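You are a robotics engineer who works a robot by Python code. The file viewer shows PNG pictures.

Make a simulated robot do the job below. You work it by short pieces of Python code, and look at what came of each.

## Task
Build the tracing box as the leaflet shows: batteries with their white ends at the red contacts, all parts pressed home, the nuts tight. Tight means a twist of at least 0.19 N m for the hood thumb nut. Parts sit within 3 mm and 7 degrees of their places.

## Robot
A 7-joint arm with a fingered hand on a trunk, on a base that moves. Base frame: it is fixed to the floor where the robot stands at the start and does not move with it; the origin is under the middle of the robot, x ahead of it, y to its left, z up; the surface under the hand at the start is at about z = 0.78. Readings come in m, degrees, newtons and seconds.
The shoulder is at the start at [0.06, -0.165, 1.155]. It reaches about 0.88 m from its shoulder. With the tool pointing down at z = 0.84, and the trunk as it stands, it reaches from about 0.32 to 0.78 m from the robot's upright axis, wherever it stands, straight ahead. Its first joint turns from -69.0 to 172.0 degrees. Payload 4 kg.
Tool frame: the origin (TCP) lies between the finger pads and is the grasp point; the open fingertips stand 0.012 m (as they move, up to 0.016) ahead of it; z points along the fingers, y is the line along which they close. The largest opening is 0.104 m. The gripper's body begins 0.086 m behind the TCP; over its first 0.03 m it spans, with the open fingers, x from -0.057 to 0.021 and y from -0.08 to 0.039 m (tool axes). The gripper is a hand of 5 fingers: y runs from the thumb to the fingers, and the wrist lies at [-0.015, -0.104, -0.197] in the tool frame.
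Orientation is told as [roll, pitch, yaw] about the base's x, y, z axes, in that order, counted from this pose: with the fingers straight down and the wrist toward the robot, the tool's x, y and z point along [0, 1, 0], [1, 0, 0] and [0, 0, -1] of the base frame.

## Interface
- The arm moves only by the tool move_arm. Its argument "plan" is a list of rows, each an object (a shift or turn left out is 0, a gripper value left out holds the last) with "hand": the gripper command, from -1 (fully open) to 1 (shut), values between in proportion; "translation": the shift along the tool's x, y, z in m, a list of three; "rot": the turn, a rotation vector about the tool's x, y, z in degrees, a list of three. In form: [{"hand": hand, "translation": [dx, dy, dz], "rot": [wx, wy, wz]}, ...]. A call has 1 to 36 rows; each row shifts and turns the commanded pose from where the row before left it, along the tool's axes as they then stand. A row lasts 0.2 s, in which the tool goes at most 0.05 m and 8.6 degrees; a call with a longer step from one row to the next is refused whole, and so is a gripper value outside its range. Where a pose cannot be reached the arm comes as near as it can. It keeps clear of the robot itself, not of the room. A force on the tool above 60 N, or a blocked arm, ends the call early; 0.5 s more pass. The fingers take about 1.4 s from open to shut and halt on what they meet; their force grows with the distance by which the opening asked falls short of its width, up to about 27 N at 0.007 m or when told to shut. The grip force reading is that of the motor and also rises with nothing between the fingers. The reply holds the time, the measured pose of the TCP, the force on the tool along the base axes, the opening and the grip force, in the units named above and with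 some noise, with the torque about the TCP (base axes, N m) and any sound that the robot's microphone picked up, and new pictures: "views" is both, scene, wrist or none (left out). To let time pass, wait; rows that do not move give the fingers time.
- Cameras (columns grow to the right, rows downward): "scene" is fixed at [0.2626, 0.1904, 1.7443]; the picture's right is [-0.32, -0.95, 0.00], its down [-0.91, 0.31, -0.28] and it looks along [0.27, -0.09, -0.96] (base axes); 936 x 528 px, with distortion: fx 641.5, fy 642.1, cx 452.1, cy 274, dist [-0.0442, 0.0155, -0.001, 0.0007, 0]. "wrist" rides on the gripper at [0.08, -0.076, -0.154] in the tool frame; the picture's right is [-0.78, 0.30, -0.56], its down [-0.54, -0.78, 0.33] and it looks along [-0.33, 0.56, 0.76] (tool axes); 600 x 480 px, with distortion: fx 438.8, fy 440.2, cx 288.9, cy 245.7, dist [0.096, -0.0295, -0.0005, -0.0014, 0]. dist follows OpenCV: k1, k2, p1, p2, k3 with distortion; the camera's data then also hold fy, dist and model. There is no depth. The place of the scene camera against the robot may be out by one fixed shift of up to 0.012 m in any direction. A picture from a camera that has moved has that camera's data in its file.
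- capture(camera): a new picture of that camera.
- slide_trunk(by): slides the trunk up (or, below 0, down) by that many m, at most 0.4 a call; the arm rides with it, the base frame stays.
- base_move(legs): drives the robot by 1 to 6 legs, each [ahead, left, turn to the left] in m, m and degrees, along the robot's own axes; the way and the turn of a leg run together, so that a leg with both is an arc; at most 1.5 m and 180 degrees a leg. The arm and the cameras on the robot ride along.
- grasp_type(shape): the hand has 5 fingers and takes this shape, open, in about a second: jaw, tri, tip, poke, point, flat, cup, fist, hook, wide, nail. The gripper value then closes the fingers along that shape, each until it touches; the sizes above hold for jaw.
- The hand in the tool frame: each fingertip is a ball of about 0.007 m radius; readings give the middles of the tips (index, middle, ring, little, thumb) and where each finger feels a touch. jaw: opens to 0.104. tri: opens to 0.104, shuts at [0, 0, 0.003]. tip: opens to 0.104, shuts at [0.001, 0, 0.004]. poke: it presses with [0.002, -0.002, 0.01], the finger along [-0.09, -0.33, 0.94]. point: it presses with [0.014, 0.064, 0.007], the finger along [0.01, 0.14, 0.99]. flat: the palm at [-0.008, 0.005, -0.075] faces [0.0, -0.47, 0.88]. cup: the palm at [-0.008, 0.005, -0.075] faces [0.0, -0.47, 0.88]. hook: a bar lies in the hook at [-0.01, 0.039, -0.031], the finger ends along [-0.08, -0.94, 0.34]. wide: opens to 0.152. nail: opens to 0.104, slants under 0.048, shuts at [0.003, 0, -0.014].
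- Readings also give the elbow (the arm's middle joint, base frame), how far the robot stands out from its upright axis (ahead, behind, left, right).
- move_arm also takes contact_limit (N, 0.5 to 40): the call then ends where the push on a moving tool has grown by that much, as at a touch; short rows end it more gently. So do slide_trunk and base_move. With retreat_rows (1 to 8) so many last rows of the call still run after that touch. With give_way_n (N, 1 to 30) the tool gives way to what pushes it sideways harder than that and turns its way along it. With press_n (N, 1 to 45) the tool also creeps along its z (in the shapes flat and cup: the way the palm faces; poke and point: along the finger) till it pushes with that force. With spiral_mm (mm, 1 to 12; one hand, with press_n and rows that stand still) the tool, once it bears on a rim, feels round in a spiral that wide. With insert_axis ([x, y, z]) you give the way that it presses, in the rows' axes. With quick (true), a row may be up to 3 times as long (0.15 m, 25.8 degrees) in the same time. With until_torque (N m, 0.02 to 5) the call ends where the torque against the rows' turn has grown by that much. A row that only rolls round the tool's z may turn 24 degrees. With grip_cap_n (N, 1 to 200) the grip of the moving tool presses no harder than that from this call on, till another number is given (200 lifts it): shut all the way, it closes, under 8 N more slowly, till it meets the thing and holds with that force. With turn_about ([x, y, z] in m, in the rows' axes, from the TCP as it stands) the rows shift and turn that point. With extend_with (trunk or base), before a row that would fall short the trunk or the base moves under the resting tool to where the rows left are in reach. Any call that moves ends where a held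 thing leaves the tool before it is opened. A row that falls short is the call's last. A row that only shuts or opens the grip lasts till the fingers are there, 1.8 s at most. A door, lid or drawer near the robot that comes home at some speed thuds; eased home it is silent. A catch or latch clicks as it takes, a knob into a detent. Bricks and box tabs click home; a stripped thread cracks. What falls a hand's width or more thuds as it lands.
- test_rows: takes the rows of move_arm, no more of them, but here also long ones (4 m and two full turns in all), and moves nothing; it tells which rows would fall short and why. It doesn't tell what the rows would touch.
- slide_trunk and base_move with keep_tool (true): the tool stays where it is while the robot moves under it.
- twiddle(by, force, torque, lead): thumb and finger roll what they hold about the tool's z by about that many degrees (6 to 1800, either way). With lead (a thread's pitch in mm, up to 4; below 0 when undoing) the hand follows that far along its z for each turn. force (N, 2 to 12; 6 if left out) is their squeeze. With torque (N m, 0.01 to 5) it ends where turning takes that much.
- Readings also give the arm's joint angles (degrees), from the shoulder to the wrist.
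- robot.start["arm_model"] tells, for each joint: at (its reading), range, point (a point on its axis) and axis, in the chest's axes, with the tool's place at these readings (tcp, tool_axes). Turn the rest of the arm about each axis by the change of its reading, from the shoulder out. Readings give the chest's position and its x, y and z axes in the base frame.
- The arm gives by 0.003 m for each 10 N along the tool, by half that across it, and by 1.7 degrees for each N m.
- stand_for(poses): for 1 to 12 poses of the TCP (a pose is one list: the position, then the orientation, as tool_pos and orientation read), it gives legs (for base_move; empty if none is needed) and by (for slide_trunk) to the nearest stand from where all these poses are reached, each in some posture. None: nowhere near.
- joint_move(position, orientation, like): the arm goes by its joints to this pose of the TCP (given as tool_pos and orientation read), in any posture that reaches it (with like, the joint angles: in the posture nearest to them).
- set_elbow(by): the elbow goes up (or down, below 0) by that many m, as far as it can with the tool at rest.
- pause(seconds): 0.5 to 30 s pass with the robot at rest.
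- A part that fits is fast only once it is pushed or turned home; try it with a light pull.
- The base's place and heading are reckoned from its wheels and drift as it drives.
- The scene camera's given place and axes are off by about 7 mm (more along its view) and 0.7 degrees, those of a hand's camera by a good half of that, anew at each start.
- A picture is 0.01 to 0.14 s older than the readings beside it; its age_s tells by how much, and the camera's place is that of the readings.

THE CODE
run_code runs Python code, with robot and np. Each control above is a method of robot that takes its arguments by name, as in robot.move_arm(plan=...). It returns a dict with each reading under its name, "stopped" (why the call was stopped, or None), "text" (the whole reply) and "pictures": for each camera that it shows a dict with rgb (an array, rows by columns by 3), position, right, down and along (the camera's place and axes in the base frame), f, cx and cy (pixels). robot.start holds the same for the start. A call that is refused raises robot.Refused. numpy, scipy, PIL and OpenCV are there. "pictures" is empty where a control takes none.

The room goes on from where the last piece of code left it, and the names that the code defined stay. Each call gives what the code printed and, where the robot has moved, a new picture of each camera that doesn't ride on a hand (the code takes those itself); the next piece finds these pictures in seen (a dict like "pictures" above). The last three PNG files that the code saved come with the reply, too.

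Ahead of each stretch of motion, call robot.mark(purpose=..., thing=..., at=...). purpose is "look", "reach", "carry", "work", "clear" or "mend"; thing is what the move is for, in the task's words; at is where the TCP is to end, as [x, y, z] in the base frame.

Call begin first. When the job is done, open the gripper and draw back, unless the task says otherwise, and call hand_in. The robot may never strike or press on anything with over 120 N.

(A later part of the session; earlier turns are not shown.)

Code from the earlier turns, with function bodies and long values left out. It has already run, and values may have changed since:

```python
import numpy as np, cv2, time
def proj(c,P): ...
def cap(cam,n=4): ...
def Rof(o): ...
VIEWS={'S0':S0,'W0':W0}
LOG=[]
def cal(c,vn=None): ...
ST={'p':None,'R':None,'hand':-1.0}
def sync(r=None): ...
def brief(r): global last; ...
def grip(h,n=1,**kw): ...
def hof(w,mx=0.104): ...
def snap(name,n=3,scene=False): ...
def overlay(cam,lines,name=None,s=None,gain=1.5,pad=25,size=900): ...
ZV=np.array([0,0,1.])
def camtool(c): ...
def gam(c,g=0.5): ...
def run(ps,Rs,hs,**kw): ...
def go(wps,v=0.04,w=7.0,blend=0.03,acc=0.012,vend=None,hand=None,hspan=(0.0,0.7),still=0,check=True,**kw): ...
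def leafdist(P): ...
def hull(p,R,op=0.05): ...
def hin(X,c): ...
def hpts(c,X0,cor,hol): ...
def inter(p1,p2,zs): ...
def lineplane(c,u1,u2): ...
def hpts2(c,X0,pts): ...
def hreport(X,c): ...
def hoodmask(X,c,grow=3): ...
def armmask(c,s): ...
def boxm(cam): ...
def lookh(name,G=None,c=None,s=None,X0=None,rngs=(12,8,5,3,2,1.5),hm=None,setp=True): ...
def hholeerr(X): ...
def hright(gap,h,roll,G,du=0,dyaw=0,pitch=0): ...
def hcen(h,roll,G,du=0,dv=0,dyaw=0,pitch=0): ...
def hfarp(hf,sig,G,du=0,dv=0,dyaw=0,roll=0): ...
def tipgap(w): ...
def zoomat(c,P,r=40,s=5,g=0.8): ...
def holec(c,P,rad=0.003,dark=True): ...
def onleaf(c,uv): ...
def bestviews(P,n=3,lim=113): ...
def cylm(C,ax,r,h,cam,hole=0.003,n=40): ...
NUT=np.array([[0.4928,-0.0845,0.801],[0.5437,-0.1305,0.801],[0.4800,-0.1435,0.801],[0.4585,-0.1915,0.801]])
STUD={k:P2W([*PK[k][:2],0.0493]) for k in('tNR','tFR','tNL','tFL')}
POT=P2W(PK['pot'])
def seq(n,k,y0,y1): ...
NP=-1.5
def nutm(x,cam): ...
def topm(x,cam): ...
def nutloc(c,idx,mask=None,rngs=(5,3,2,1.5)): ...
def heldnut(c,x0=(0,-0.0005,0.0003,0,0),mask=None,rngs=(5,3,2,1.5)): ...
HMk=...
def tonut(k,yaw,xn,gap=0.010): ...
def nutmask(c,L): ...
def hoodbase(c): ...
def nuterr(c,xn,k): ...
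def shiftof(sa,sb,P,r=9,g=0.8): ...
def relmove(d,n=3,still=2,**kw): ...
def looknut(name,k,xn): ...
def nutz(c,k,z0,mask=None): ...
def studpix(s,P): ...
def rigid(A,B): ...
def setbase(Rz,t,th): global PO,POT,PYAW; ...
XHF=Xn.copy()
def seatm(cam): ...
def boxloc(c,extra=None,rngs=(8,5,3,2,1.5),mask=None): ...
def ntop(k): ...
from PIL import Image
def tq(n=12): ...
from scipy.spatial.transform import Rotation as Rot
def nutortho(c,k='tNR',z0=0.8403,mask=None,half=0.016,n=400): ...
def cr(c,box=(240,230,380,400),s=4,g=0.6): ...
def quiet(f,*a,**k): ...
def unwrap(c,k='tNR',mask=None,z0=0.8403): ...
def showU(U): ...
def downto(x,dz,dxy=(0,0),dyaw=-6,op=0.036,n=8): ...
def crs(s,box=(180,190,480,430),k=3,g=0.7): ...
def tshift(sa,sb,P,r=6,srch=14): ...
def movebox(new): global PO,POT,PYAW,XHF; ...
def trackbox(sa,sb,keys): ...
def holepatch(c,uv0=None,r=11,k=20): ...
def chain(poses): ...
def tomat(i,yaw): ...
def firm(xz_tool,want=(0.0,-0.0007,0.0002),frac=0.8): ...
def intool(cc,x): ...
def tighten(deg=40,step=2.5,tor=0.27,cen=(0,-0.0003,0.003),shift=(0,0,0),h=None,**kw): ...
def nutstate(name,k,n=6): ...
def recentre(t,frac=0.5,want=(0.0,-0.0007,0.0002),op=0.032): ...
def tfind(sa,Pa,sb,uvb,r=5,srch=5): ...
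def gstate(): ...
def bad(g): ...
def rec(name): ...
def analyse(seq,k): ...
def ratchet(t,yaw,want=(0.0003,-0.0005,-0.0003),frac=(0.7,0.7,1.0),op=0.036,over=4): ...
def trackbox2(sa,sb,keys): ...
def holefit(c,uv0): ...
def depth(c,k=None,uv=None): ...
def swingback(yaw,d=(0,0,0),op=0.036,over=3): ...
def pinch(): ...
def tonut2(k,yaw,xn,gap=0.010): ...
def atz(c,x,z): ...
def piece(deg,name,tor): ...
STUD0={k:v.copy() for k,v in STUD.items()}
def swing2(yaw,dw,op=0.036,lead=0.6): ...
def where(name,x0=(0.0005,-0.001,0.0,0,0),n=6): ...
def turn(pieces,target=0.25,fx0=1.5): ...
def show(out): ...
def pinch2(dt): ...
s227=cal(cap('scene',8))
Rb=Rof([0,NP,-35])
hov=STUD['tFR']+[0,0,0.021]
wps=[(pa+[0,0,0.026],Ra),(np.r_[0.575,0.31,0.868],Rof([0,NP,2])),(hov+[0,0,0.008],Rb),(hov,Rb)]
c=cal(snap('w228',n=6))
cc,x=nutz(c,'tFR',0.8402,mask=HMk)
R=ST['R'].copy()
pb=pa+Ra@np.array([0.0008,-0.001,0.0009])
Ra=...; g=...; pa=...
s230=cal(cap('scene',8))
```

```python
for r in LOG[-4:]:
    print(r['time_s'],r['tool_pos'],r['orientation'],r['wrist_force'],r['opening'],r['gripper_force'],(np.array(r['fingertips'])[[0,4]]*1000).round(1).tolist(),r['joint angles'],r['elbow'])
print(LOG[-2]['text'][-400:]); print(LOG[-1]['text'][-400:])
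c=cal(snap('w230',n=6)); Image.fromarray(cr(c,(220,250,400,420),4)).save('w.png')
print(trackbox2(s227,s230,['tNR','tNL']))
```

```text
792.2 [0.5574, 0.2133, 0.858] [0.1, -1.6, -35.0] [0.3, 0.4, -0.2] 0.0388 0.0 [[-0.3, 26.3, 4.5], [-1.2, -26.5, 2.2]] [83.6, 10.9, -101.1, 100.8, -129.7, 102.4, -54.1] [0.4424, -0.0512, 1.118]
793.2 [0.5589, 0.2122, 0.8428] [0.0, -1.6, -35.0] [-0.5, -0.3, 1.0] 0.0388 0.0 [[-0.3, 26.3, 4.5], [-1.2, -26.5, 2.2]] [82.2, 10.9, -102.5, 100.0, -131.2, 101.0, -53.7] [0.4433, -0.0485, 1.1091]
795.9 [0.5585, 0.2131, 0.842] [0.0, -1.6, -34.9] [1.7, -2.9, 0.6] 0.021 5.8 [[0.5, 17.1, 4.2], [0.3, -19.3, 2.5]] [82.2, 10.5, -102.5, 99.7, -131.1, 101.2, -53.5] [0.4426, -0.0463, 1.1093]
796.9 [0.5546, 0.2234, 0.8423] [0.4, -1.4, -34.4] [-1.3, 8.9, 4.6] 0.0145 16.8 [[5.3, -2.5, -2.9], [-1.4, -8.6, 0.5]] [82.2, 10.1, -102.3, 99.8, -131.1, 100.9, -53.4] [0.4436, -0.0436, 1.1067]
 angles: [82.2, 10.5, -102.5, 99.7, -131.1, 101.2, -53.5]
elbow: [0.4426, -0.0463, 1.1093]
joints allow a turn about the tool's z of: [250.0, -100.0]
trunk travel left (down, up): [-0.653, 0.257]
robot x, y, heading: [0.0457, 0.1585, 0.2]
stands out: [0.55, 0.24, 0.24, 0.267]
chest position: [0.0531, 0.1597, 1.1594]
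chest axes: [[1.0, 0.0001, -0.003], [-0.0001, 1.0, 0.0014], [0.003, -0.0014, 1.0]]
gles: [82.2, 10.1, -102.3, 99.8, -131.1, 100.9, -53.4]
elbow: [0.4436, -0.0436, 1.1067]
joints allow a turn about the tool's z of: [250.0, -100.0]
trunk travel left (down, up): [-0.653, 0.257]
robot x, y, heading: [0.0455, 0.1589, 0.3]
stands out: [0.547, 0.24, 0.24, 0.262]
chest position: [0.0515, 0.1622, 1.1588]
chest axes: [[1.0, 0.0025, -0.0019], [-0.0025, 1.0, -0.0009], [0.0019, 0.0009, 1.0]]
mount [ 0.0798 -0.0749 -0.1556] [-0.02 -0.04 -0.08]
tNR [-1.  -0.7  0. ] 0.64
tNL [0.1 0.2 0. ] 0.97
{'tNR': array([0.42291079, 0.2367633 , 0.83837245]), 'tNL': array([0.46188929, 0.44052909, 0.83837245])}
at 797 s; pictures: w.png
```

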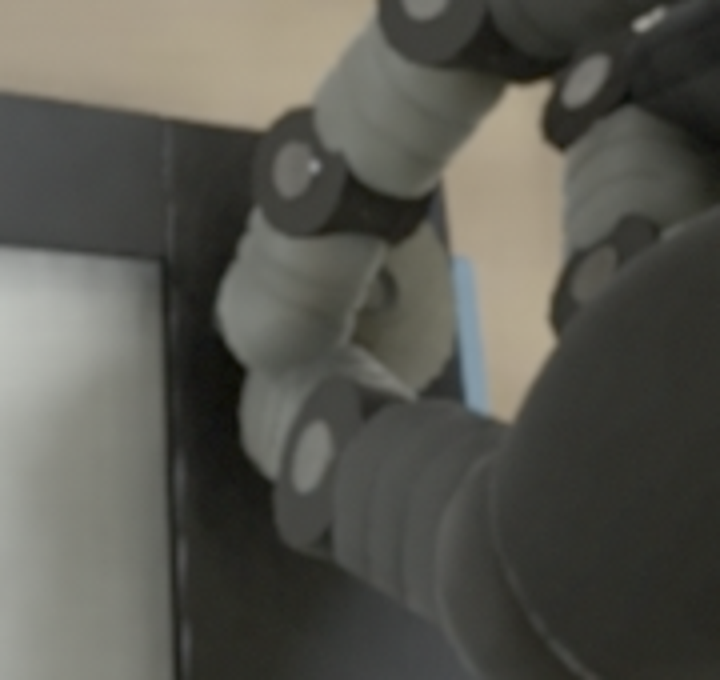

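```python
robot.mark(purpose='mend',thing='tracing box',at=[float(v) for v in STUD['tFR']+[0,0,0.001]])
sync(); pa,Ra=ST['p'].copy(),ST['R'].copy()
back_=np.array([-0.0015,0.004,0])
ps=[pa+back_+[0,0,0.004],pa+back_+[0,0,0.010],pa+back_*0.5+[0,0,0.014],pa+[0,0,0.014],pa+[0,0,0.014]]
r=run(ps,[Ra]*5,[None,None,None,hof(0.036),hof(0.036)],grip_cap_n=200)
print(gstate())
c=cal(snap('w231',n=6)); cc,x=nutz(c,'tFR',0.8402,mask=HMk); print(intool(cc,x)*1000)
```

```text
time_s: 797.9 | tool_pos: [0.5557, 0.2158, 0.8503] | orientation: [0.2, -1.2, -34.9] | wrist_force: [-0.8, -0.7, 1.6] | torque: [-0.02, -0.02, 0.02] | opening: 0.0016 | gripper_force: 26.0 | fingertips: [[0.0026, 0.001, 0.0031], [-0.0086, -0.0037, -0.0493], [-0.0249, -0.0071, -0.0567], [-0.0365, -0.0089, -0.0625], [-0.0016, -0.0075, 0.0015]] | joint angles: [82.9, 10.0, -101.7, 100.0, -130.2, 101.8, -53.5] | elbow: [0.4429, -0.0481, 1.113] | joints allow a turn about the tool's z of: [250.0, -100.0] | stopped in row 3: the held thing left the tool; the commanded pose is now the measured one
   err mm [ 1.1 -7.6 -6. ] deg [-0.05  0.28 -0.5 ]
{'D': 9.5, 'xi': np.float64(2.6), 'xt': np.float64(-1.6), 'F': array([-1. , -0.2, -1.6]), 'T': 0.02, 'G': 26.0, 'yaw': -34.9, 't': 797.9, 'stopped': 'stopped in row 3: the held thing left the tool; the commanded pose is now the measured one'}
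mount [ 0.0819 -0.0768 -0.154 ] [-0.01  0.02  0.14]
epnp n 73 med 0.20 mm [ 1.4 -1.2 -1.4] deg [-0.12  0.06  0.27] {}
tool [0.5572 0.2166 0.8486] [0.5557, 0.2158, 0.8503]
nut top over hood mm 11.06 xy [-0. -0.] in tool [-2.8  2.5  9.3]
[-2.76516336  2.53700545  9.26596496]
at 798 s; pictures: scene, a.png
```

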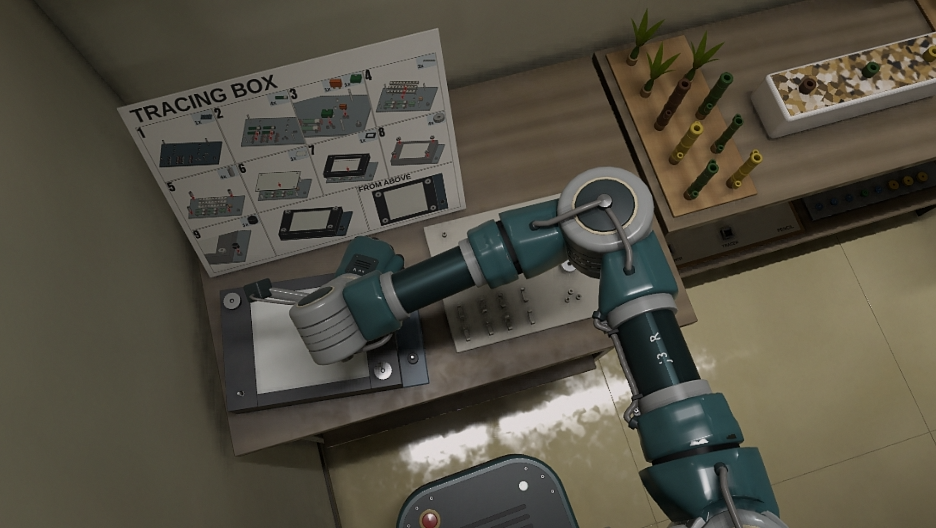

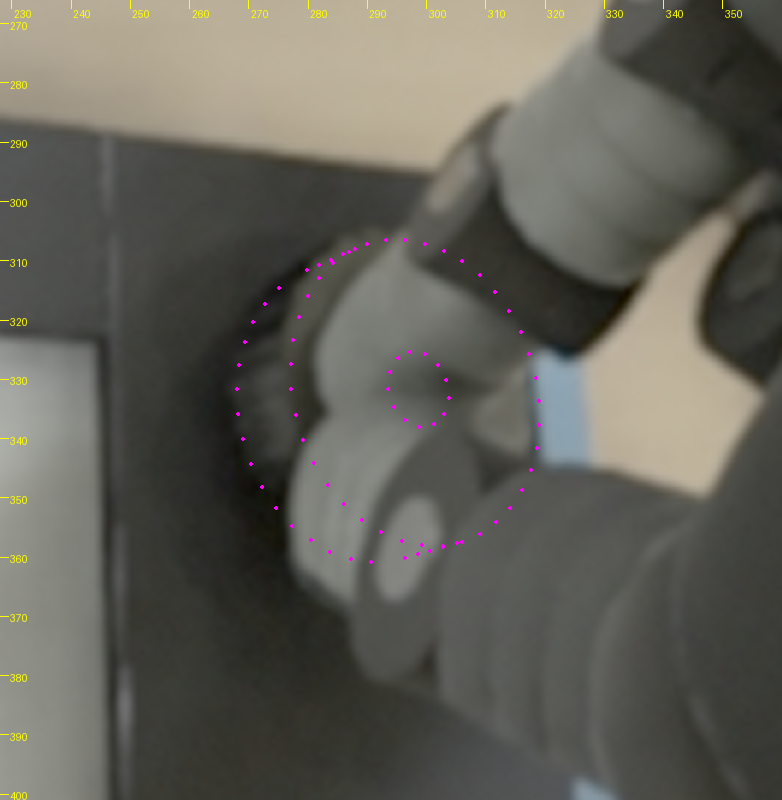

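```python
sync(); pa,Ra=ST['p'].copy(),ST['R'].copy(); Rb=Rof([0,NP,-35])
d=Ra@np.array([-0.0025,0.002,0]); d[2]=0
ps=[pa+[0,0,0.004]+d*0.5,pa+[0,0,0.004]+d,pa+[0,0,0.004]+d,pa+d+[0,0,-0.001],pa+d+[0,0,-0.006],pa+d+[0,0,-0.0095],pa+d+[0,0,-0.0095]]
r=run(ps,[Ra]+[Rb]*6,[None]+[hof(0.036)]*6,contact_limit=4)
t=where('w232')
```

```text
time_s: 799.5 | tool_pos: [0.5576, 0.2145, 0.8397] | orientation: [-0.2, -2.0, -34.9] | wrist_force: [-0.1, -0.5, 1.0] | torque: [-0.01, 0.03, -0.03] | opening: 0.0351 | gripper_force: 0.1 | fingertips: [[0.0003, 0.0254, 0.0042], [-0.0076, -0.0036, -0.0473], [-0.0248, -0.007, -0.0557], [-0.0353, -0.0085, -0.0624], [0.0008, -0.0264, 0.0028]] | joint angles: [82.2, 10.0, -102.9, 99.4, -131.2, 101.2, -53.3] | elbow: [0.442, -0.045, 1.109] | joints allow a turn about the tool's z of: [250.0, -100.0]
   err mm [ 1.7  1.9 -1.1] deg [-0.45 -0.3   0.09]
free [-0.8  1.2 -1. ] z read -0.5 cam 0.4 -> nut in tool [-1.3  1.6 -0.1]
at 800 s; pictures: scene, a.png
```

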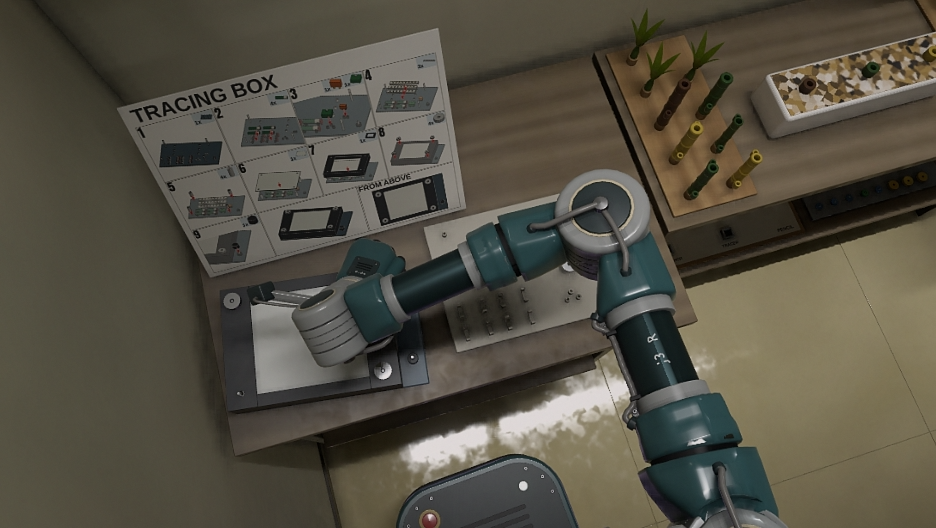

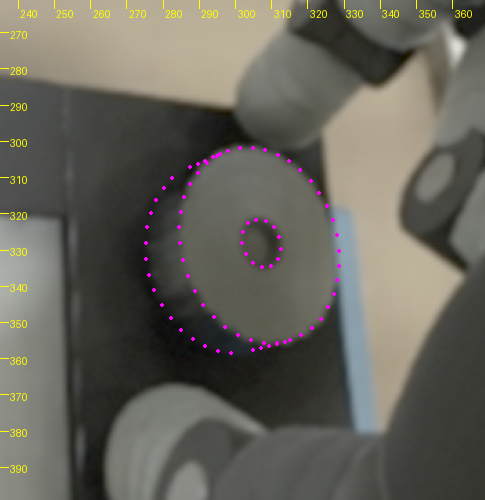

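```python
sync(); pa,Ra=ST['p'].copy(),ST['R'].copy()
u=np.array([np.cos(np.radians(-35)),np.sin(np.radians(-35)),0])
ds=[0.004,0.008,0.012,0.016,0.020,0.024,0.027]
r=run([pa+u*d+[0,0,0.0004] for d in ds],[Ra]*len(ds),[None]*len(ds),contact_limit=18)
print(gstate(),last['fingertips'][4])
t=where('w233',x0=(0,-0.006,0,0,0))
s233=cal(cap('scene',8))
```

```text
time_s: 801.5 | tool_pos: [0.5758, 0.2018, 0.841] | orientation: [-0.2, -1.6, -34.6] | wrist_force: [-7.0, 3.5, -0.2] | torque: [0.0, 0.02, 0.02] | opening: 0.0405 | gripper_force: 0.1 | fingertips: [[0.0003, 0.0254, 0.0042], [-0.0076, -0.0036, -0.0473], [-0.0248, -0.007, -0.0557], [-0.0353, -0.0085, -0.0624], [-0.0021, -0.0352, 0.0035]] | touch: [-, -, -, -, [-0.001, -0.0327, 0.0043]] | joint angles: [83.0, 12.0, -103.1, 97.7, -131.2, 98.3, -56.4] | elbow: [0.4428, -0.0522, 1.1148] | joints allow a turn about the tool's z of: [250.0, -90.0]
   err mm [-3.9  2.8  0.9] deg [0.23 0.33 0.3 ]
{'D': 60.6, 'xi': np.float64(0.3), 'xt': np.float64(-2.1), 'F': array([-1.1, -7.8, -0. ]), 'T': 0.02, 'G': 0.1, 'yaw': -34.6, 't': 801.5, 'stopped': None} [-0.0021, -0.0352, 0.0035]
free [-0.5 -6.2 -0.2] z read 0.8 cam 1.9 -> nut in tool [-1.4 -5.4  1.4]
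at 801 s; pictures: scene, a.png
```

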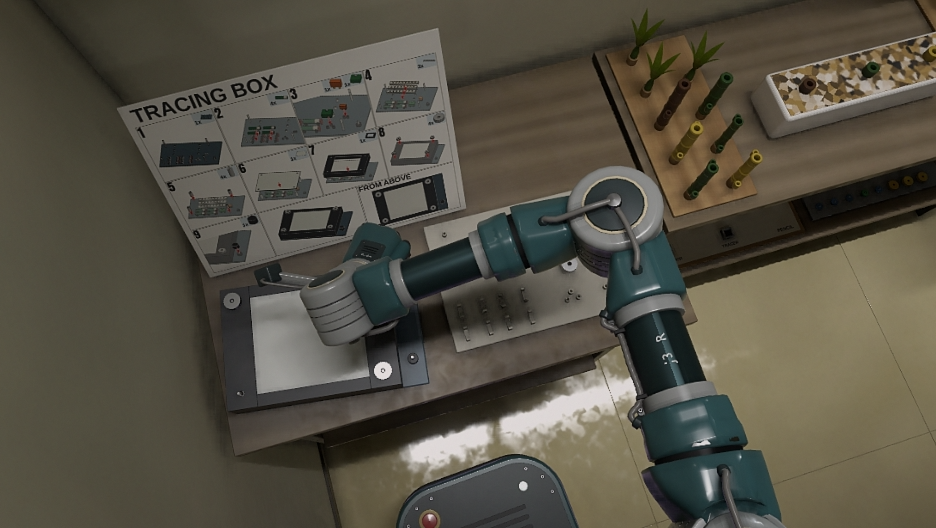

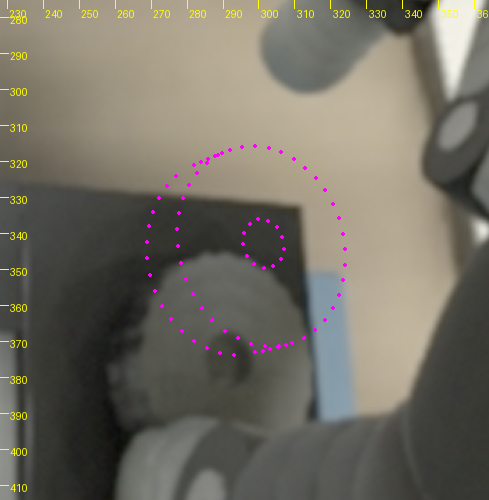

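```python
t=where('w233b',x0=(-0.001,-0.02,0,0,0),n=3)
sync(); pa,Ra=ST['p'].copy(),ST['R'].copy()
ds=[0.004,0.008,0.012,0.015]
r=run([pa+u*d for d in ds],[Ra]*len(ds),[None]*len(ds),contact_limit=12)
print(gstate(),last['fingertips'][4])
t=where('w234',x0=(t[0],last['fingertips'][4][1]+0.015,0,0,0))
s234=cal(cap('scene',8)); new=trackbox2(s227,s234,['tNR','tNL'])
```

```text
free [ -0.8 -20.9   0.2] z read 0.8 cam 1.9 -> nut in tool [ -1.4 -20.4   1.3]
time_s: 802.8 | tool_pos: [0.5899, 0.1912, 0.8414] | orientation: [-0.2, -1.5, -34.7] | wrist_force: [-5.9, -1.0, -0.2] | torque: [0.03, 0.02, 0.12] | opening: 0.0363 | gripper_force: 0.0 | fingertips: [[0.0003, 0.0254, 0.0042], [-0.0076, -0.0036, -0.0473], [-0.0248, -0.007, -0.0557], [-0.0353, -0.0085, -0.0624], [-0.0034, -0.0282, 0.0034]] | touch: [-, -, -, -, [-0.001, -0.0275, 0.0028]] | joint angles: [83.3, 13.3, -103.3, 96.4, -131.3, 96.6, -58.3] | elbow: [0.4414, -0.0644, 1.1154] | joints allow a turn about the tool's z of: [260.0, -90.0]
   err mm [ 1.8 -2.   0.4] deg [ 0.06  0.08 -0.1 ]
{'D': 53.7, 'xi': np.float64(0.3), 'xt': np.float64(-3.4), 'F': array([-4.2, -4.3,  0.1]), 'T': 0.12, 'G': 0.0, 'yaw': -34.7, 't': 802.8, 'stopped': None} [-0.0034, -0.0282, 0.0034]
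free [ -2.5 -14.8  -0.2] z read 1.2 cam 0.3 -> nut in tool [ -3.  -14.4   0.7]
tNR [ 17.  -11.9   0. ] 0.97
tNL [ 0.7 -9.5  0. ] 0.88
at 803 s; pictures: scene, a.png
```

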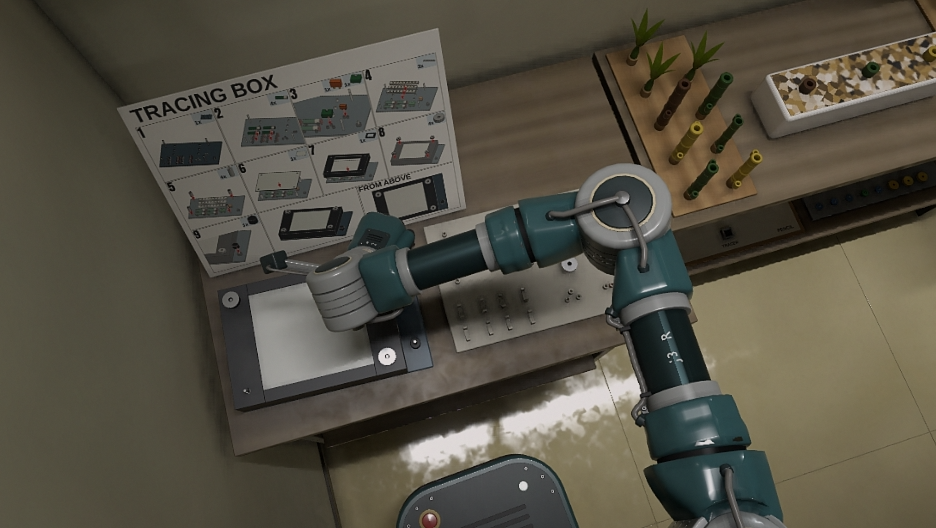

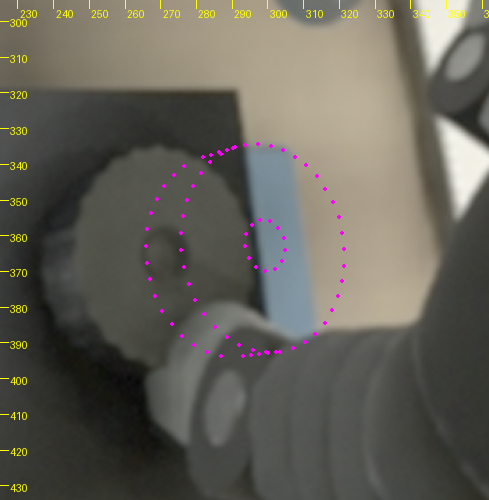

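```python
t=where('w234b',x0=(0.010,-0.018,0,0,0),n=3)
c=cal(VIEWS['w234b']); p,R=camtool(c); nw=p+R@t; print(nw)
movebox(new); print(STUD)
sync(); pa,Ra=ST['p'].copy(),ST['R'].copy(); Rb=Rof([0,NP,-56])
print(chain([(pa,Rb),(pa+[0.02,-0.03,0],Rb)])[:200], leafdist(hull(pa+[0.02,-0.03,0],Rb,0.036)).min())
```

```text
free [  9.9 -19.8   0.4] z read 1.2 cam 0.3 -> nut in tool [  9.8 -19.7   0.7]
[0.57898479 0.20737294 0.83915179]
box turned 4.58 centre mm [ 9.6 -5.3  0. ] res [[0.0, 0.0], [-0.0, -0.0]]
{'tNR': array([0.44088135, 0.22552517, 0.83837245]), 'tFR': array([0.57650011, 0.21165025, 0.83837245]), 'tNL': array([0.46247582, 0.43076923, 0.83837245]), 'tFL': array([0.59765371, 0.4169468 , 0.83837245])}
every row is in reach 0.023564302499514796
at 803 s; pictures: scene, a.png
```

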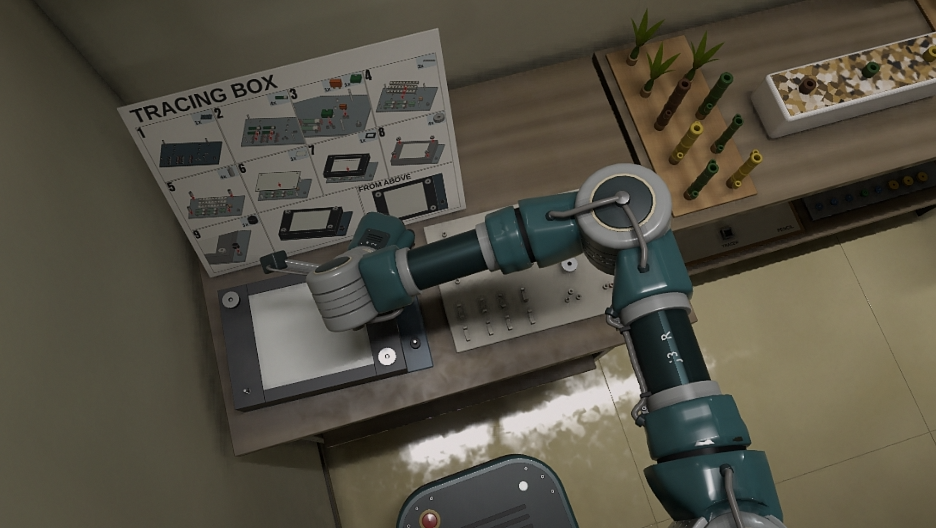

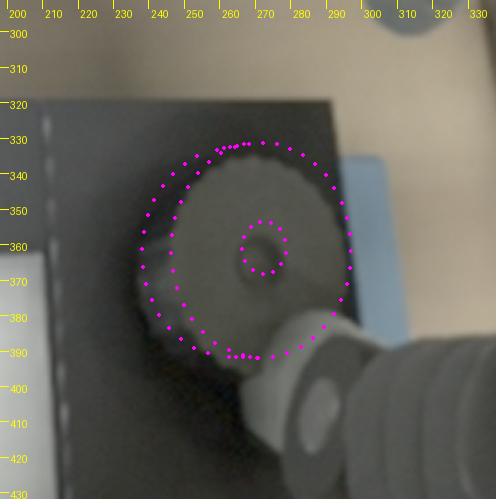

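```python
STUD['tFR'][:2]=[0.577,0.210]
sync(); pa,Ra=ST['p'].copy(),ST['R'].copy(); z=pa[2]-0.0006
P=[(0.5845,0.195,-35),(0.579,0.1995,-39),(0.578,0.203,-46),(0.5795,0.2056,-53),(0.5798,0.2059,-57),(0.5798,0.2059,-57)]
r=run([np.array([a,b,z]) for a,b,y in P],[Rof([0,NP,y]) for a,b,y in P],[None]*len(P),contact_limit=6)
print(gstate(),last['fingertips'][4])
t=where('w235',x0=(0,-0.005,-0.001,0,0))
```

```text
time_s: 804.1 | tool_pos: [0.5875, 0.1852, 0.8407] | orientation: [-0.5, -1.9, -36.5] | wrist_force: [1.4, -10.5, 0.6] | torque: [-0.04, 0.04, 0.15] | opening: 0.0315 | gripper_force: 0.0 | fingertips: [[0.0003, 0.0254, 0.0042], [-0.0076, -0.0036, -0.0473], [-0.0248, -0.007, -0.0557], [-0.0353, -0.0085, -0.0624], [-0.0005, -0.0188, 0.0017]] | touch: [-, -, -, -, [0.0032, -0.0261, 0.0028]] | joint angles: [83.3, 13.1, -103.4, 96.7, -131.1, 98.1, -56.8] | elbow: [0.4428, -0.0626, 1.1142] | joints allow a turn about the tool's z of: [250.0, -90.0] | stopped in row 3: the force on the tool changed by as much as was asked; the commanded pose now lies on the row's line, as far along as the tool got
   err mm [  7.7 -20.7  -0.1] deg [-0.64  0.09 20.48]
{'D': 44.2, 'xi': np.float64(0.3), 'xt': np.float64(-0.5), 'F': array([-7.6,  7.4, -0.3]), 'T': 0.15, 'G': 0.0, 'yaw': -36.5, 't': 804.1, 'stopped': "stopped in row 3: the force on the tool changed by as much as was asked; the commanded pose now lies on the row's line, as far along as the tool got"} [-0.0005, -0.0188, 0.0017]
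free [-1.6 -6.9 -1.8] z read 0.5 cam 0.3 -> nut in tool [-2.9 -5.8  0.4]
at 804 s; pictures: scene, a.png
```

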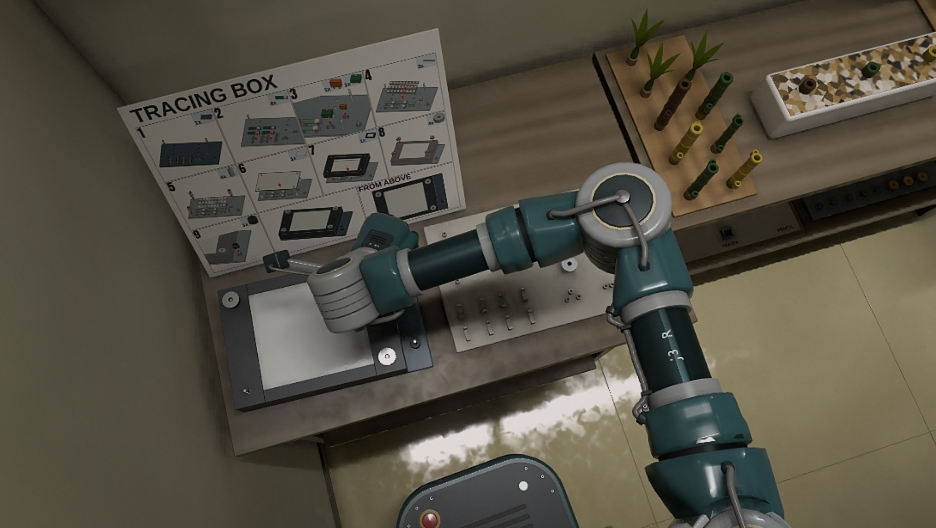

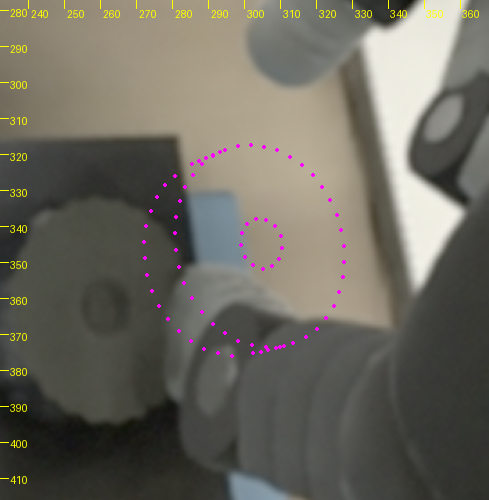

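```python
robot.mark(purpose='clear',thing='tracing box',at=[0.585,0.183,0.862])
sync(); pa,Ra=ST['p'].copy(),ST['R'].copy()
e=Ra@np.array([-0.004,0.004,0]); e[2]=0
ps=[pa+e*0.7+[0,0,0.002],pa+e+[0,0,0.009],pa+e+[0,0,0.018],pa+e+[0,0,0.024]]
r=run(ps,[Ra]*4,[None]*4)
print(gstate())
r=tomat(0,35 if False else -35)
c=cal(snap('w236',n=4)); c=nutloc(c,[0])
s236=cal(cap('scene',8)); new=trackbox2(s234,s236,['tNR','tNL','tFL'])
```

```text
time_s: 806.2 | tool_pos: [0.5885, 0.1839, 0.8647] | orientation: [-0.2, -1.7, -36.1] | wrist_force: [-0.6, -0.4, -0.4] | torque: [-0.03, -0.02, -0.01] | opening: 0.0338 | gripper_force: 0.0 | fingertips: [[0.0003, 0.0254, 0.0042], [-0.0076, -0.0036, -0.0473], [-0.0248, -0.007, -0.0557], [-0.0353, -0.0085, -0.0624], [0.0005, -0.0273, 0.0028]] | joint angles: [85.6, 14.6, -101.7, 98.9, -128.9, 99.3, -57.7] | elbow: [0.4421, -0.0716, 1.1262] | joints allow a turn about the tool's z of: [250.0, -90.0]
   err mm [0.2 4.3 0. ] deg [ 0.36 -0.02  0.41]
{'D': 52.7, 'xi': np.float64(0.3), 'xt': np.float64(0.5), 'F': array([-0.7, -0.3,  0.4]), 'T': -0.01, 'G': 0.0, 'yaw': -36.1, 't': 806.2, 'stopped': None}
time_s: 808.7 | tool_pos: [0.4902, -0.0834, 0.8234] | orientation: [0.2, -1.5, -35.1] | wrist_force: [-0.2, 0.1, -0.5] | mean force: [-0.06, -0.08, 0.11] | torque: [0.04, -0.03, -0.04] | opening: 0.034 | gripper_force: 0.1 | fingertips: [[0.0006, 0.0269, 0.0033], [-0.0094, -0.0039, -0.0467], [-0.0248, -0.007, -0.0557], [-0.0353, -0.0085, -0.0624], [0.0003, -0.0261, 0.003]] | joint angles: [84.8, 64.5, -114.2, 130.4, -148.7, 83.4, -65.8] | elbow: [0.2713, -0.3043, 1.1378] | joints allow a turn about the tool's z of: [280.0, -70.0]
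   err mm [-2.1  0.8 -1.6] deg [ 0.16 -0.11 -0.09]
mount [ 0.0798 -0.076  -0.1548] [-0.   -0.06 -0.03]
epnp n 52 med 0.17 mm [-0.5 -0.  -0.2] deg [-0.01  0.   -0.  ] {}
tool [ 0.4894 -0.0834  0.8235] [0.4902, -0.0834, 0.8234] nut top in tool [ 0.9  2.3 22.6]
tNR [ 0.2 -0.1  0. ] 0.98
tNL [ 0. -0.  0.] 0.99
tFL [-0. -0.  0.] 1.0
at 809 s; pictures: scene
```

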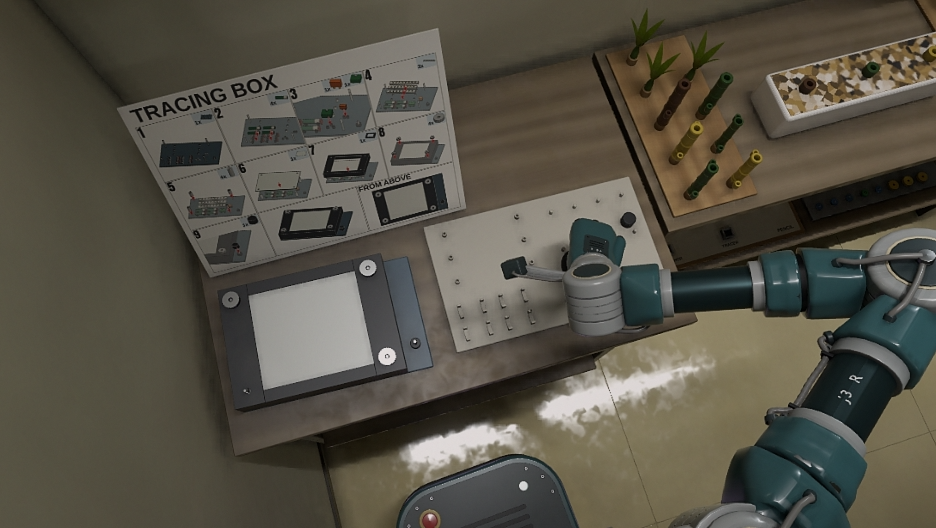

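```python
import copy
keep=dict(PO=PO.copy(),PYAW=PYAW,POT=POT.copy(),XHF=XHF.copy(),STUD={k:v.copy() for k,v in STUD.items()})
def setbox(S):
    quiet(movebox,{k:S[k] for k in ('tNR','tNL')})
    STUD['tFR'][:]=S['tFR']
def restore():
    global PO,PYAW,POT,XHF
    PO=keep['PO'].copy(); PYAW=keep['PYAW']; POT=keep['POT'].copy(); XHF=keep['XHF'].copy()
    for k in STUD: STUD[k]=keep['STUD'][k].copy()
S1={'tNR':np.array([0.42390104,0.23743846,0.83837245]),'tFR':np.array([0.55797938,0.21278163,0.83837245]),'tNL':np.array([0.46181085,0.44030366,0.83837245])}
Us=[];yaws=[]
setbox(STUD0); Us.append(unwrap(cal(VIEWS['w206']),'tFR',mask=HMk)); yaws.append(PYAW); restore()
setbox(S1)
for nme in ['w228','w229','w232','w233b']:
    Us.append(unwrap(cal(VIEWS[nme]),'tFR',mask=HMk)); yaws.append(PYAW)
restore()
for nme in ['w234b','w235']:
    Us.append(unwrap(cal(VIEWS[nme]),'tFR',mask=HMk)); yaws.append(PYAW)
showU(Us); print(yaws)
```

```text
phase 0.21602971615222086 amp 0.02423999885454704 [0.555403   0.20753581 0.83996601]
phase 1.6231947734973835 amp 0.024884742965970413 [0.5583403  0.21300984 0.83977144]
phase 1.7368354353272029 amp 0.021950383470899622 [0.55859774 0.21299135 0.83896166]
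phase 1.88906131878244 amp 0.020997850936536895 [0.55823994 0.21290952 0.83928121]
phase 1.6069142773162512 amp 0.014623641237627775 [0.55856755 0.21290054 0.83951562]
phase 6.49027920445858 amp 0.010360179645257457 [0.57725489 0.21013344 0.83663937]
phase 6.507436546159217 amp 0.010767002610793944 [0.57725235 0.21022559 0.83702895]
[np.float64(-12.182362768285966), np.float64(-10.539290499639442), np.float64(-10.539290499639442), np.float64(-10.539290499639442), np.float64(-10.539290499639442), np.float64(-5.96060242381197), np.float64(-5.96060242381197)]
at 809 s; pictures: a.png, o.png
```

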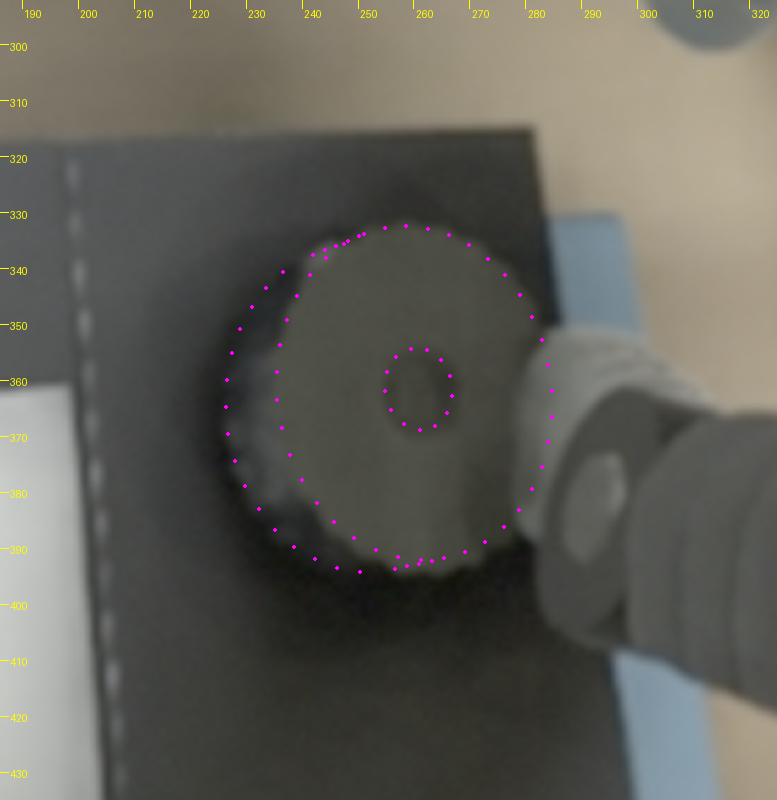

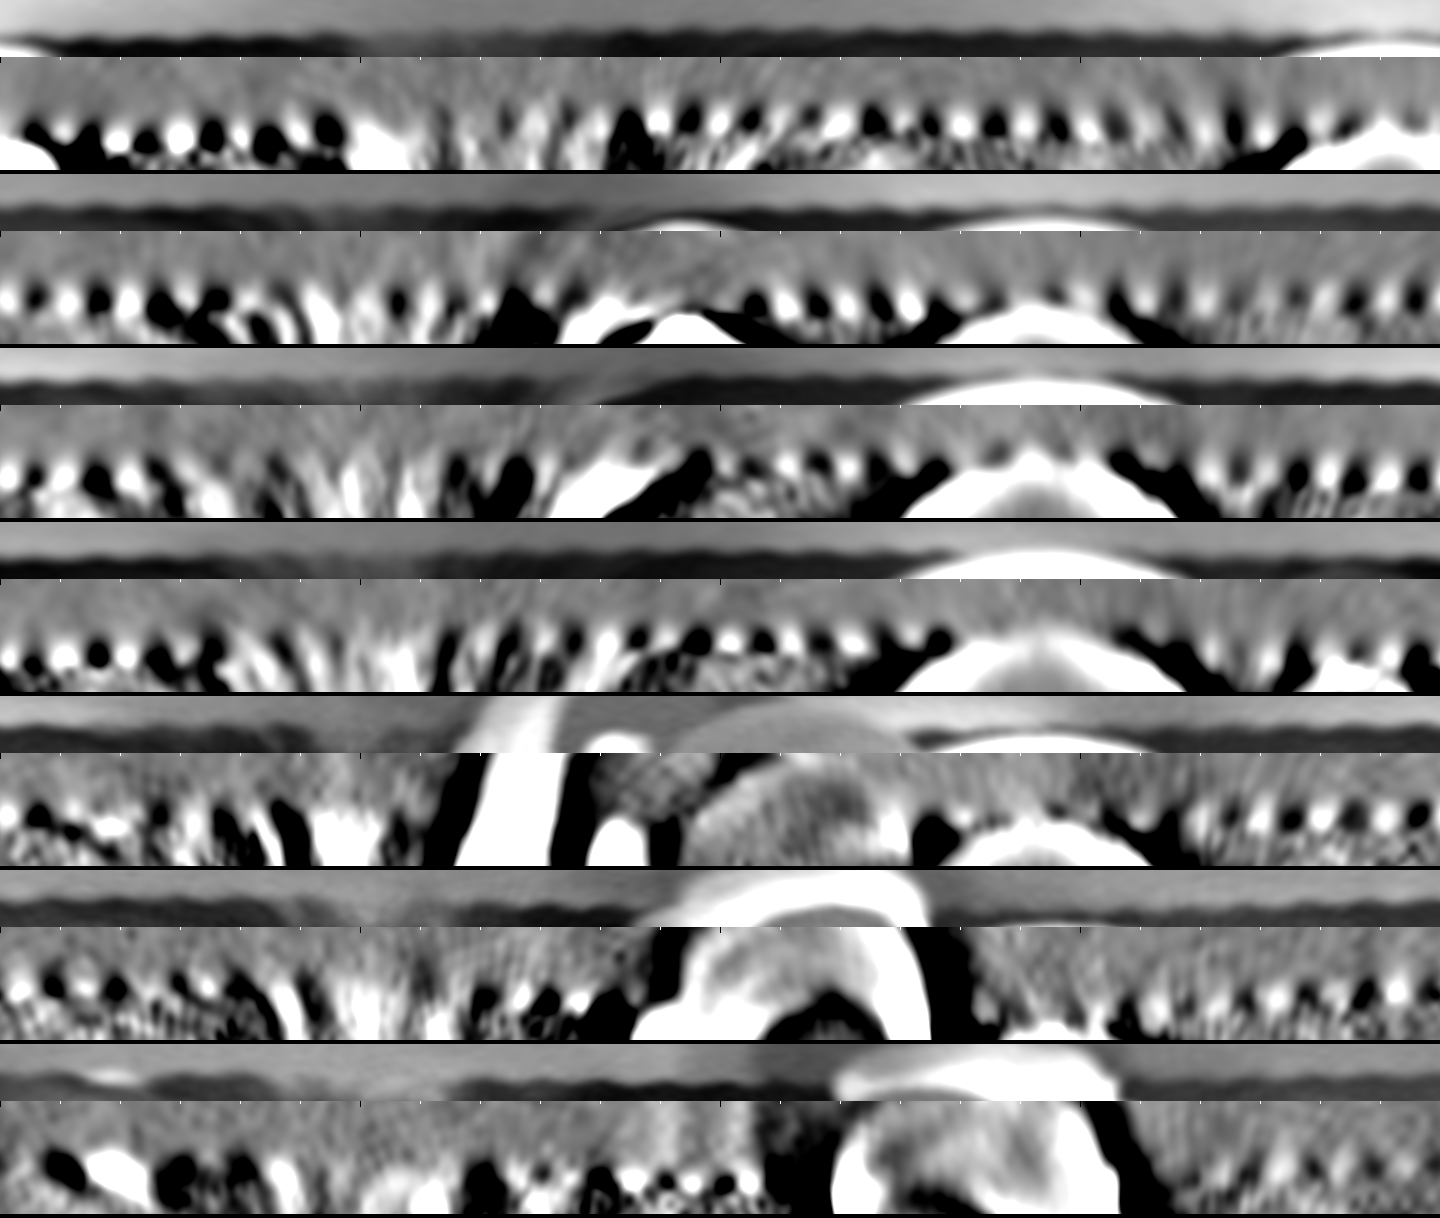

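```python
robot.mark(purpose='reach',thing='thumb nut',at=[float(v) for v in NUT[0]+[0,0,0.001]])
sync(); R=ST['R'].copy()
r=relmove(R@np.array([0.0005,0.0016,0.018]),n=3,still=1,contact_limit=4)
c=cal(snap('w237',n=4)); c=nutloc(c,[0]); overlay(gam(c,0.7),topm(NUT[0],c),'a.png',gain=1.2,size=600,pad=40)
```

```text
time_s: 810.0 | tool_pos: [0.4929, -0.0849, 0.8069] | orientation: [0.2, -1.5, -35.1] | wrist_force: [0.1, 0.3, 0.3] | torque: [0.0, 0.0, 0.01] | opening: 0.034 | gripper_force: 0.1 | fingertips: [[0.0006, 0.0269, 0.0033], [-0.0094, -0.0039, -0.0467], [-0.0248, -0.007, -0.0557], [-0.0353, -0.0085, -0.0624], [0.0003, -0.0261, 0.003]] | joint angles: [82.7, 63.5, -114.9, 128.3, -150.9, 81.9, -64.7] | elbow: [0.2749, -0.2965, 1.1288] | joints allow a turn about the tool's z of: [280.0, -70.0]
   err mm [ 0.7 -0.8  1.5] deg [0. 0. 0.]
mount [ 0.0814 -0.0773 -0.1543] [-0.13  0.    0.05]
epnp n 54 med 0.19 mm [-0.5 -1.1  0.3] deg [ 0. -0. -0.] {}
tool [ 0.4915 -0.084   0.807 ] [0.4929, -0.0849, 0.8069] nut top in tool [0.3 0.6 6.1]
at 810 s; pictures: scene, a.png
```

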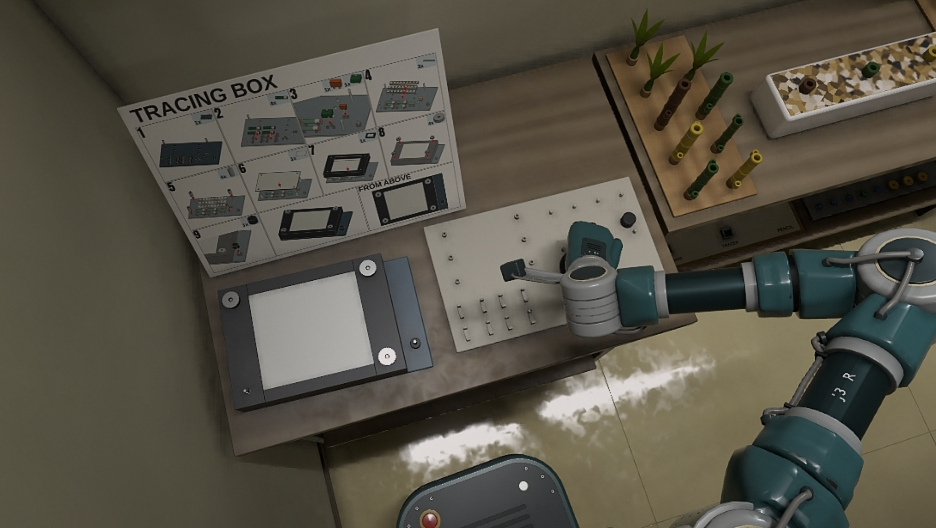

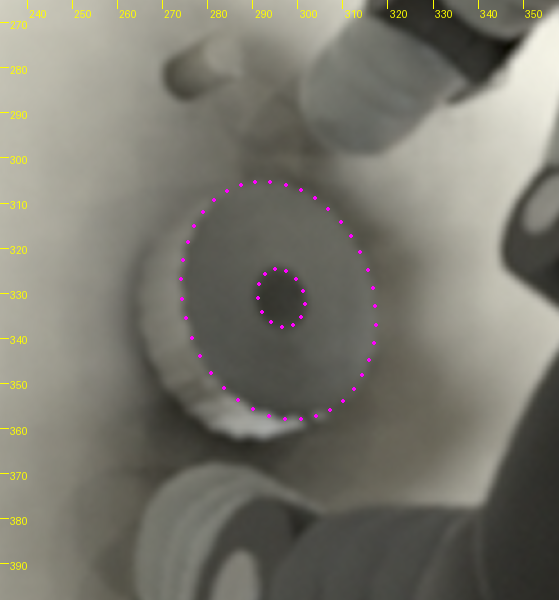

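```python
sync(); R=ST['R'].copy()
r=relmove(R@np.array([0.0002,0.0004,0.0053]),n=2,still=1,contact_limit=4)
c=cal(snap('w238',n=4)); c=nutloc(c,[0])
p,Rr=camtool(c); t=Rr.T@(NUT[0]-p)
if abs(t[0])<0.0012 and -0.0006<t[2]<0.0019:
    sync(); r=grip(1,1,grip_cap_n=7); print(gstate())
    c=cal(snap('w239',n=4)); xn,L=heldnut(c); overlay(gam(c,0.7),L,'a.png',gain=1.2,size=600,pad=40)
```

```text
time_s: 810.8 | tool_pos: [0.4941, -0.0832, 0.8022] | orientation: [0.2, -1.5, -35.1] | wrist_force: [0.4, 1.2, 0.1] | torque: [0.05, 0.01, 0.04] | opening: 0.034 | gripper_force: 0.0 | fingertips: [[0.0006, 0.0269, 0.0033], [-0.0094, -0.0039, -0.0467], [-0.0248, -0.007, -0.0557], [-0.0353, -0.0085, -0.0624], [0.0003, -0.0261, 0.003]] | joint angles: [82.1, 63.1, -115.0, 127.7, -151.4, 81.6, -64.3] | elbow: [0.2761, -0.3012, 1.1264] | joints allow a turn about the tool's z of: [280.0, -70.0]
   err mm [0.6 1.8 0.6] deg [0. 0. 0.]
mount [ 0.0787 -0.0772 -0.1548] [0.03 0.04 0.  ]
epnp n 50 med 0.15 mm [ 0.2 -0.4 -0.9] deg [-0.  0.  0.] {}
tool [ 0.4924 -0.0841  0.8019] [0.4941, -0.0832, 0.8022] nut top in tool [-0.2 -0.   0.9]
time_s: 812.2 | tool_pos: [0.494, -0.0832, 0.8022] | orientation: [0.2, -1.5, -35.1] | wrist_force: [-0.1, -0.1, -0.9] | mean force: [0.21, -0.05, 0.28] | torque: [0.03, -0.03, 0.03] | opening: 0.018 | gripper_force: 6.5 | fingertips: [[0.0008, 0.0162, 0.0044], [-0.0077, -0.0027, -0.0516], [-0.0255, -0.0059, -0.0605], [-0.0352, -0.0082, -0.0663], [0.0, -0.0189, 0.0028]] | touch: [[0.0011, 0.0105, 0.004], -, -, -, [-0.0002, -0.0134, 0.003]] | joint angles: [82.1, 63.1, -115.0, 127.7, -151.4, 81.6, -64.3] | elbow: [0.2761, -0.3012, 1.1264] | joints allow a turn about the tool's z of: [280.0, -70.0]
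   err mm [-0.1  0.   0. ] deg [0. 0. 0.]
{'D': 35.1, 'xi': np.float64(0.8), 'xt': np.float64(0.0), 'F': array([-0.1, -0. ,  0.9]), 'T': 0.03, 'G': 6.5, 'yaw': -35.1, 't': 812.2, 'stopped': None}
mount [ 0.0787 -0.0771 -0.1548] [0.04 0.04 0.01]
nut top in tool mm [-0.3 -1.4  0.7] tilt in tool [1.9 0.8] axis world [-0.2 -1. ]
at 812 s; pictures: scene, a.png
```

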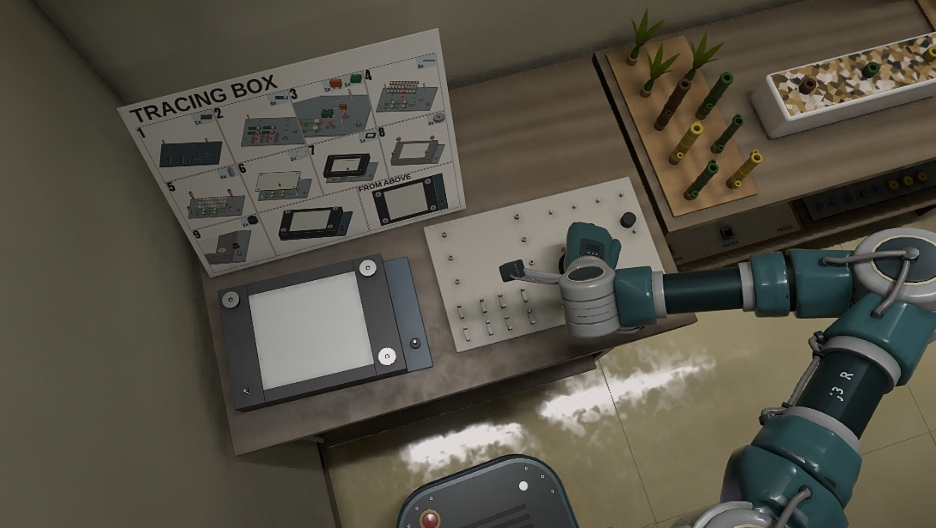

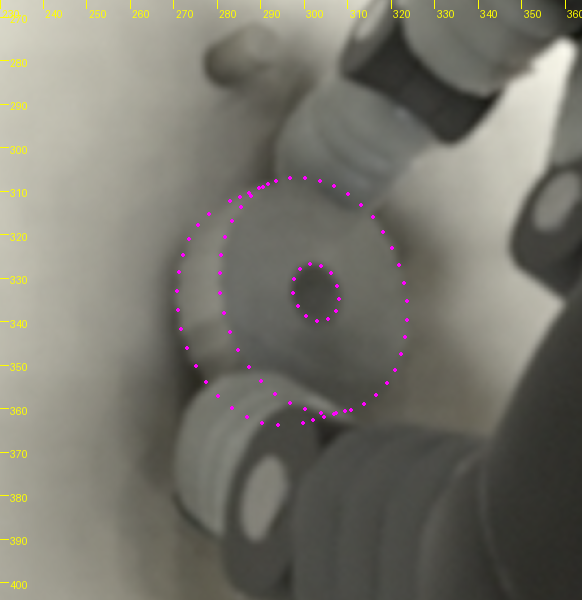

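```python
sync()
print({k:v.round(4) for k,v in STUD.items()})
for k in STUD:
    uv=proj(s236,np.array([np.r_[STUD[k][:2],0.840]]))[0]; print(k,uv.round(1))
L=[]
for k in STUD: L+=cylm(np.r_[STUD[k][:2],0.8402],ZV,0.01225 if k!='tNL' else 0.003,0.008,s236)
overlay(s236,L,'a.png',gain=1.3,size=900,pad=20)
NLp=STUD['tNL']+[0,0,0.004]
for yw in (78,72,66):
    print(yw,chain([(ST['p']+[0,0,0.06],ST['R']),(np.r_[0.48,0.06,0.872],Rof([0,NP,-10])),(np.r_[0.47,0.4,0.872],Rof([0,NP,yw-3])),(NLp+[0,0,0.02],Rof([0,NP,yw])),(NLp,Rof([0,NP,yw])),(NLp,Rof([0,NP,yw-34]))])[:150])
for y in (78,72,60,50,40,33): print(y,hull(NLp,Rof([0,NP,y]),0.036)[:,1].max().round(3))
```

```text
{'tNR': array([0.4409, 0.2255, 0.8384]), 'tFR': array([0.577 , 0.21  , 0.8384]), 'tNL': array([0.4625, 0.4308, 0.8384]), 'tFL': array([0.5977, 0.4169, 0.8384])}
tNR [386.8 356.2]
tFR [368.6 266.9]
tNL [244.  389.7]
tFL [230.5 299.1]
78 every row is in reach
72 every row is in reach
66 every row is in reach
78 0.483
72 0.484
60 0.485
50 0.483
40 0.48
33 0.478
at 812 s; pictures: scene, a.png
```

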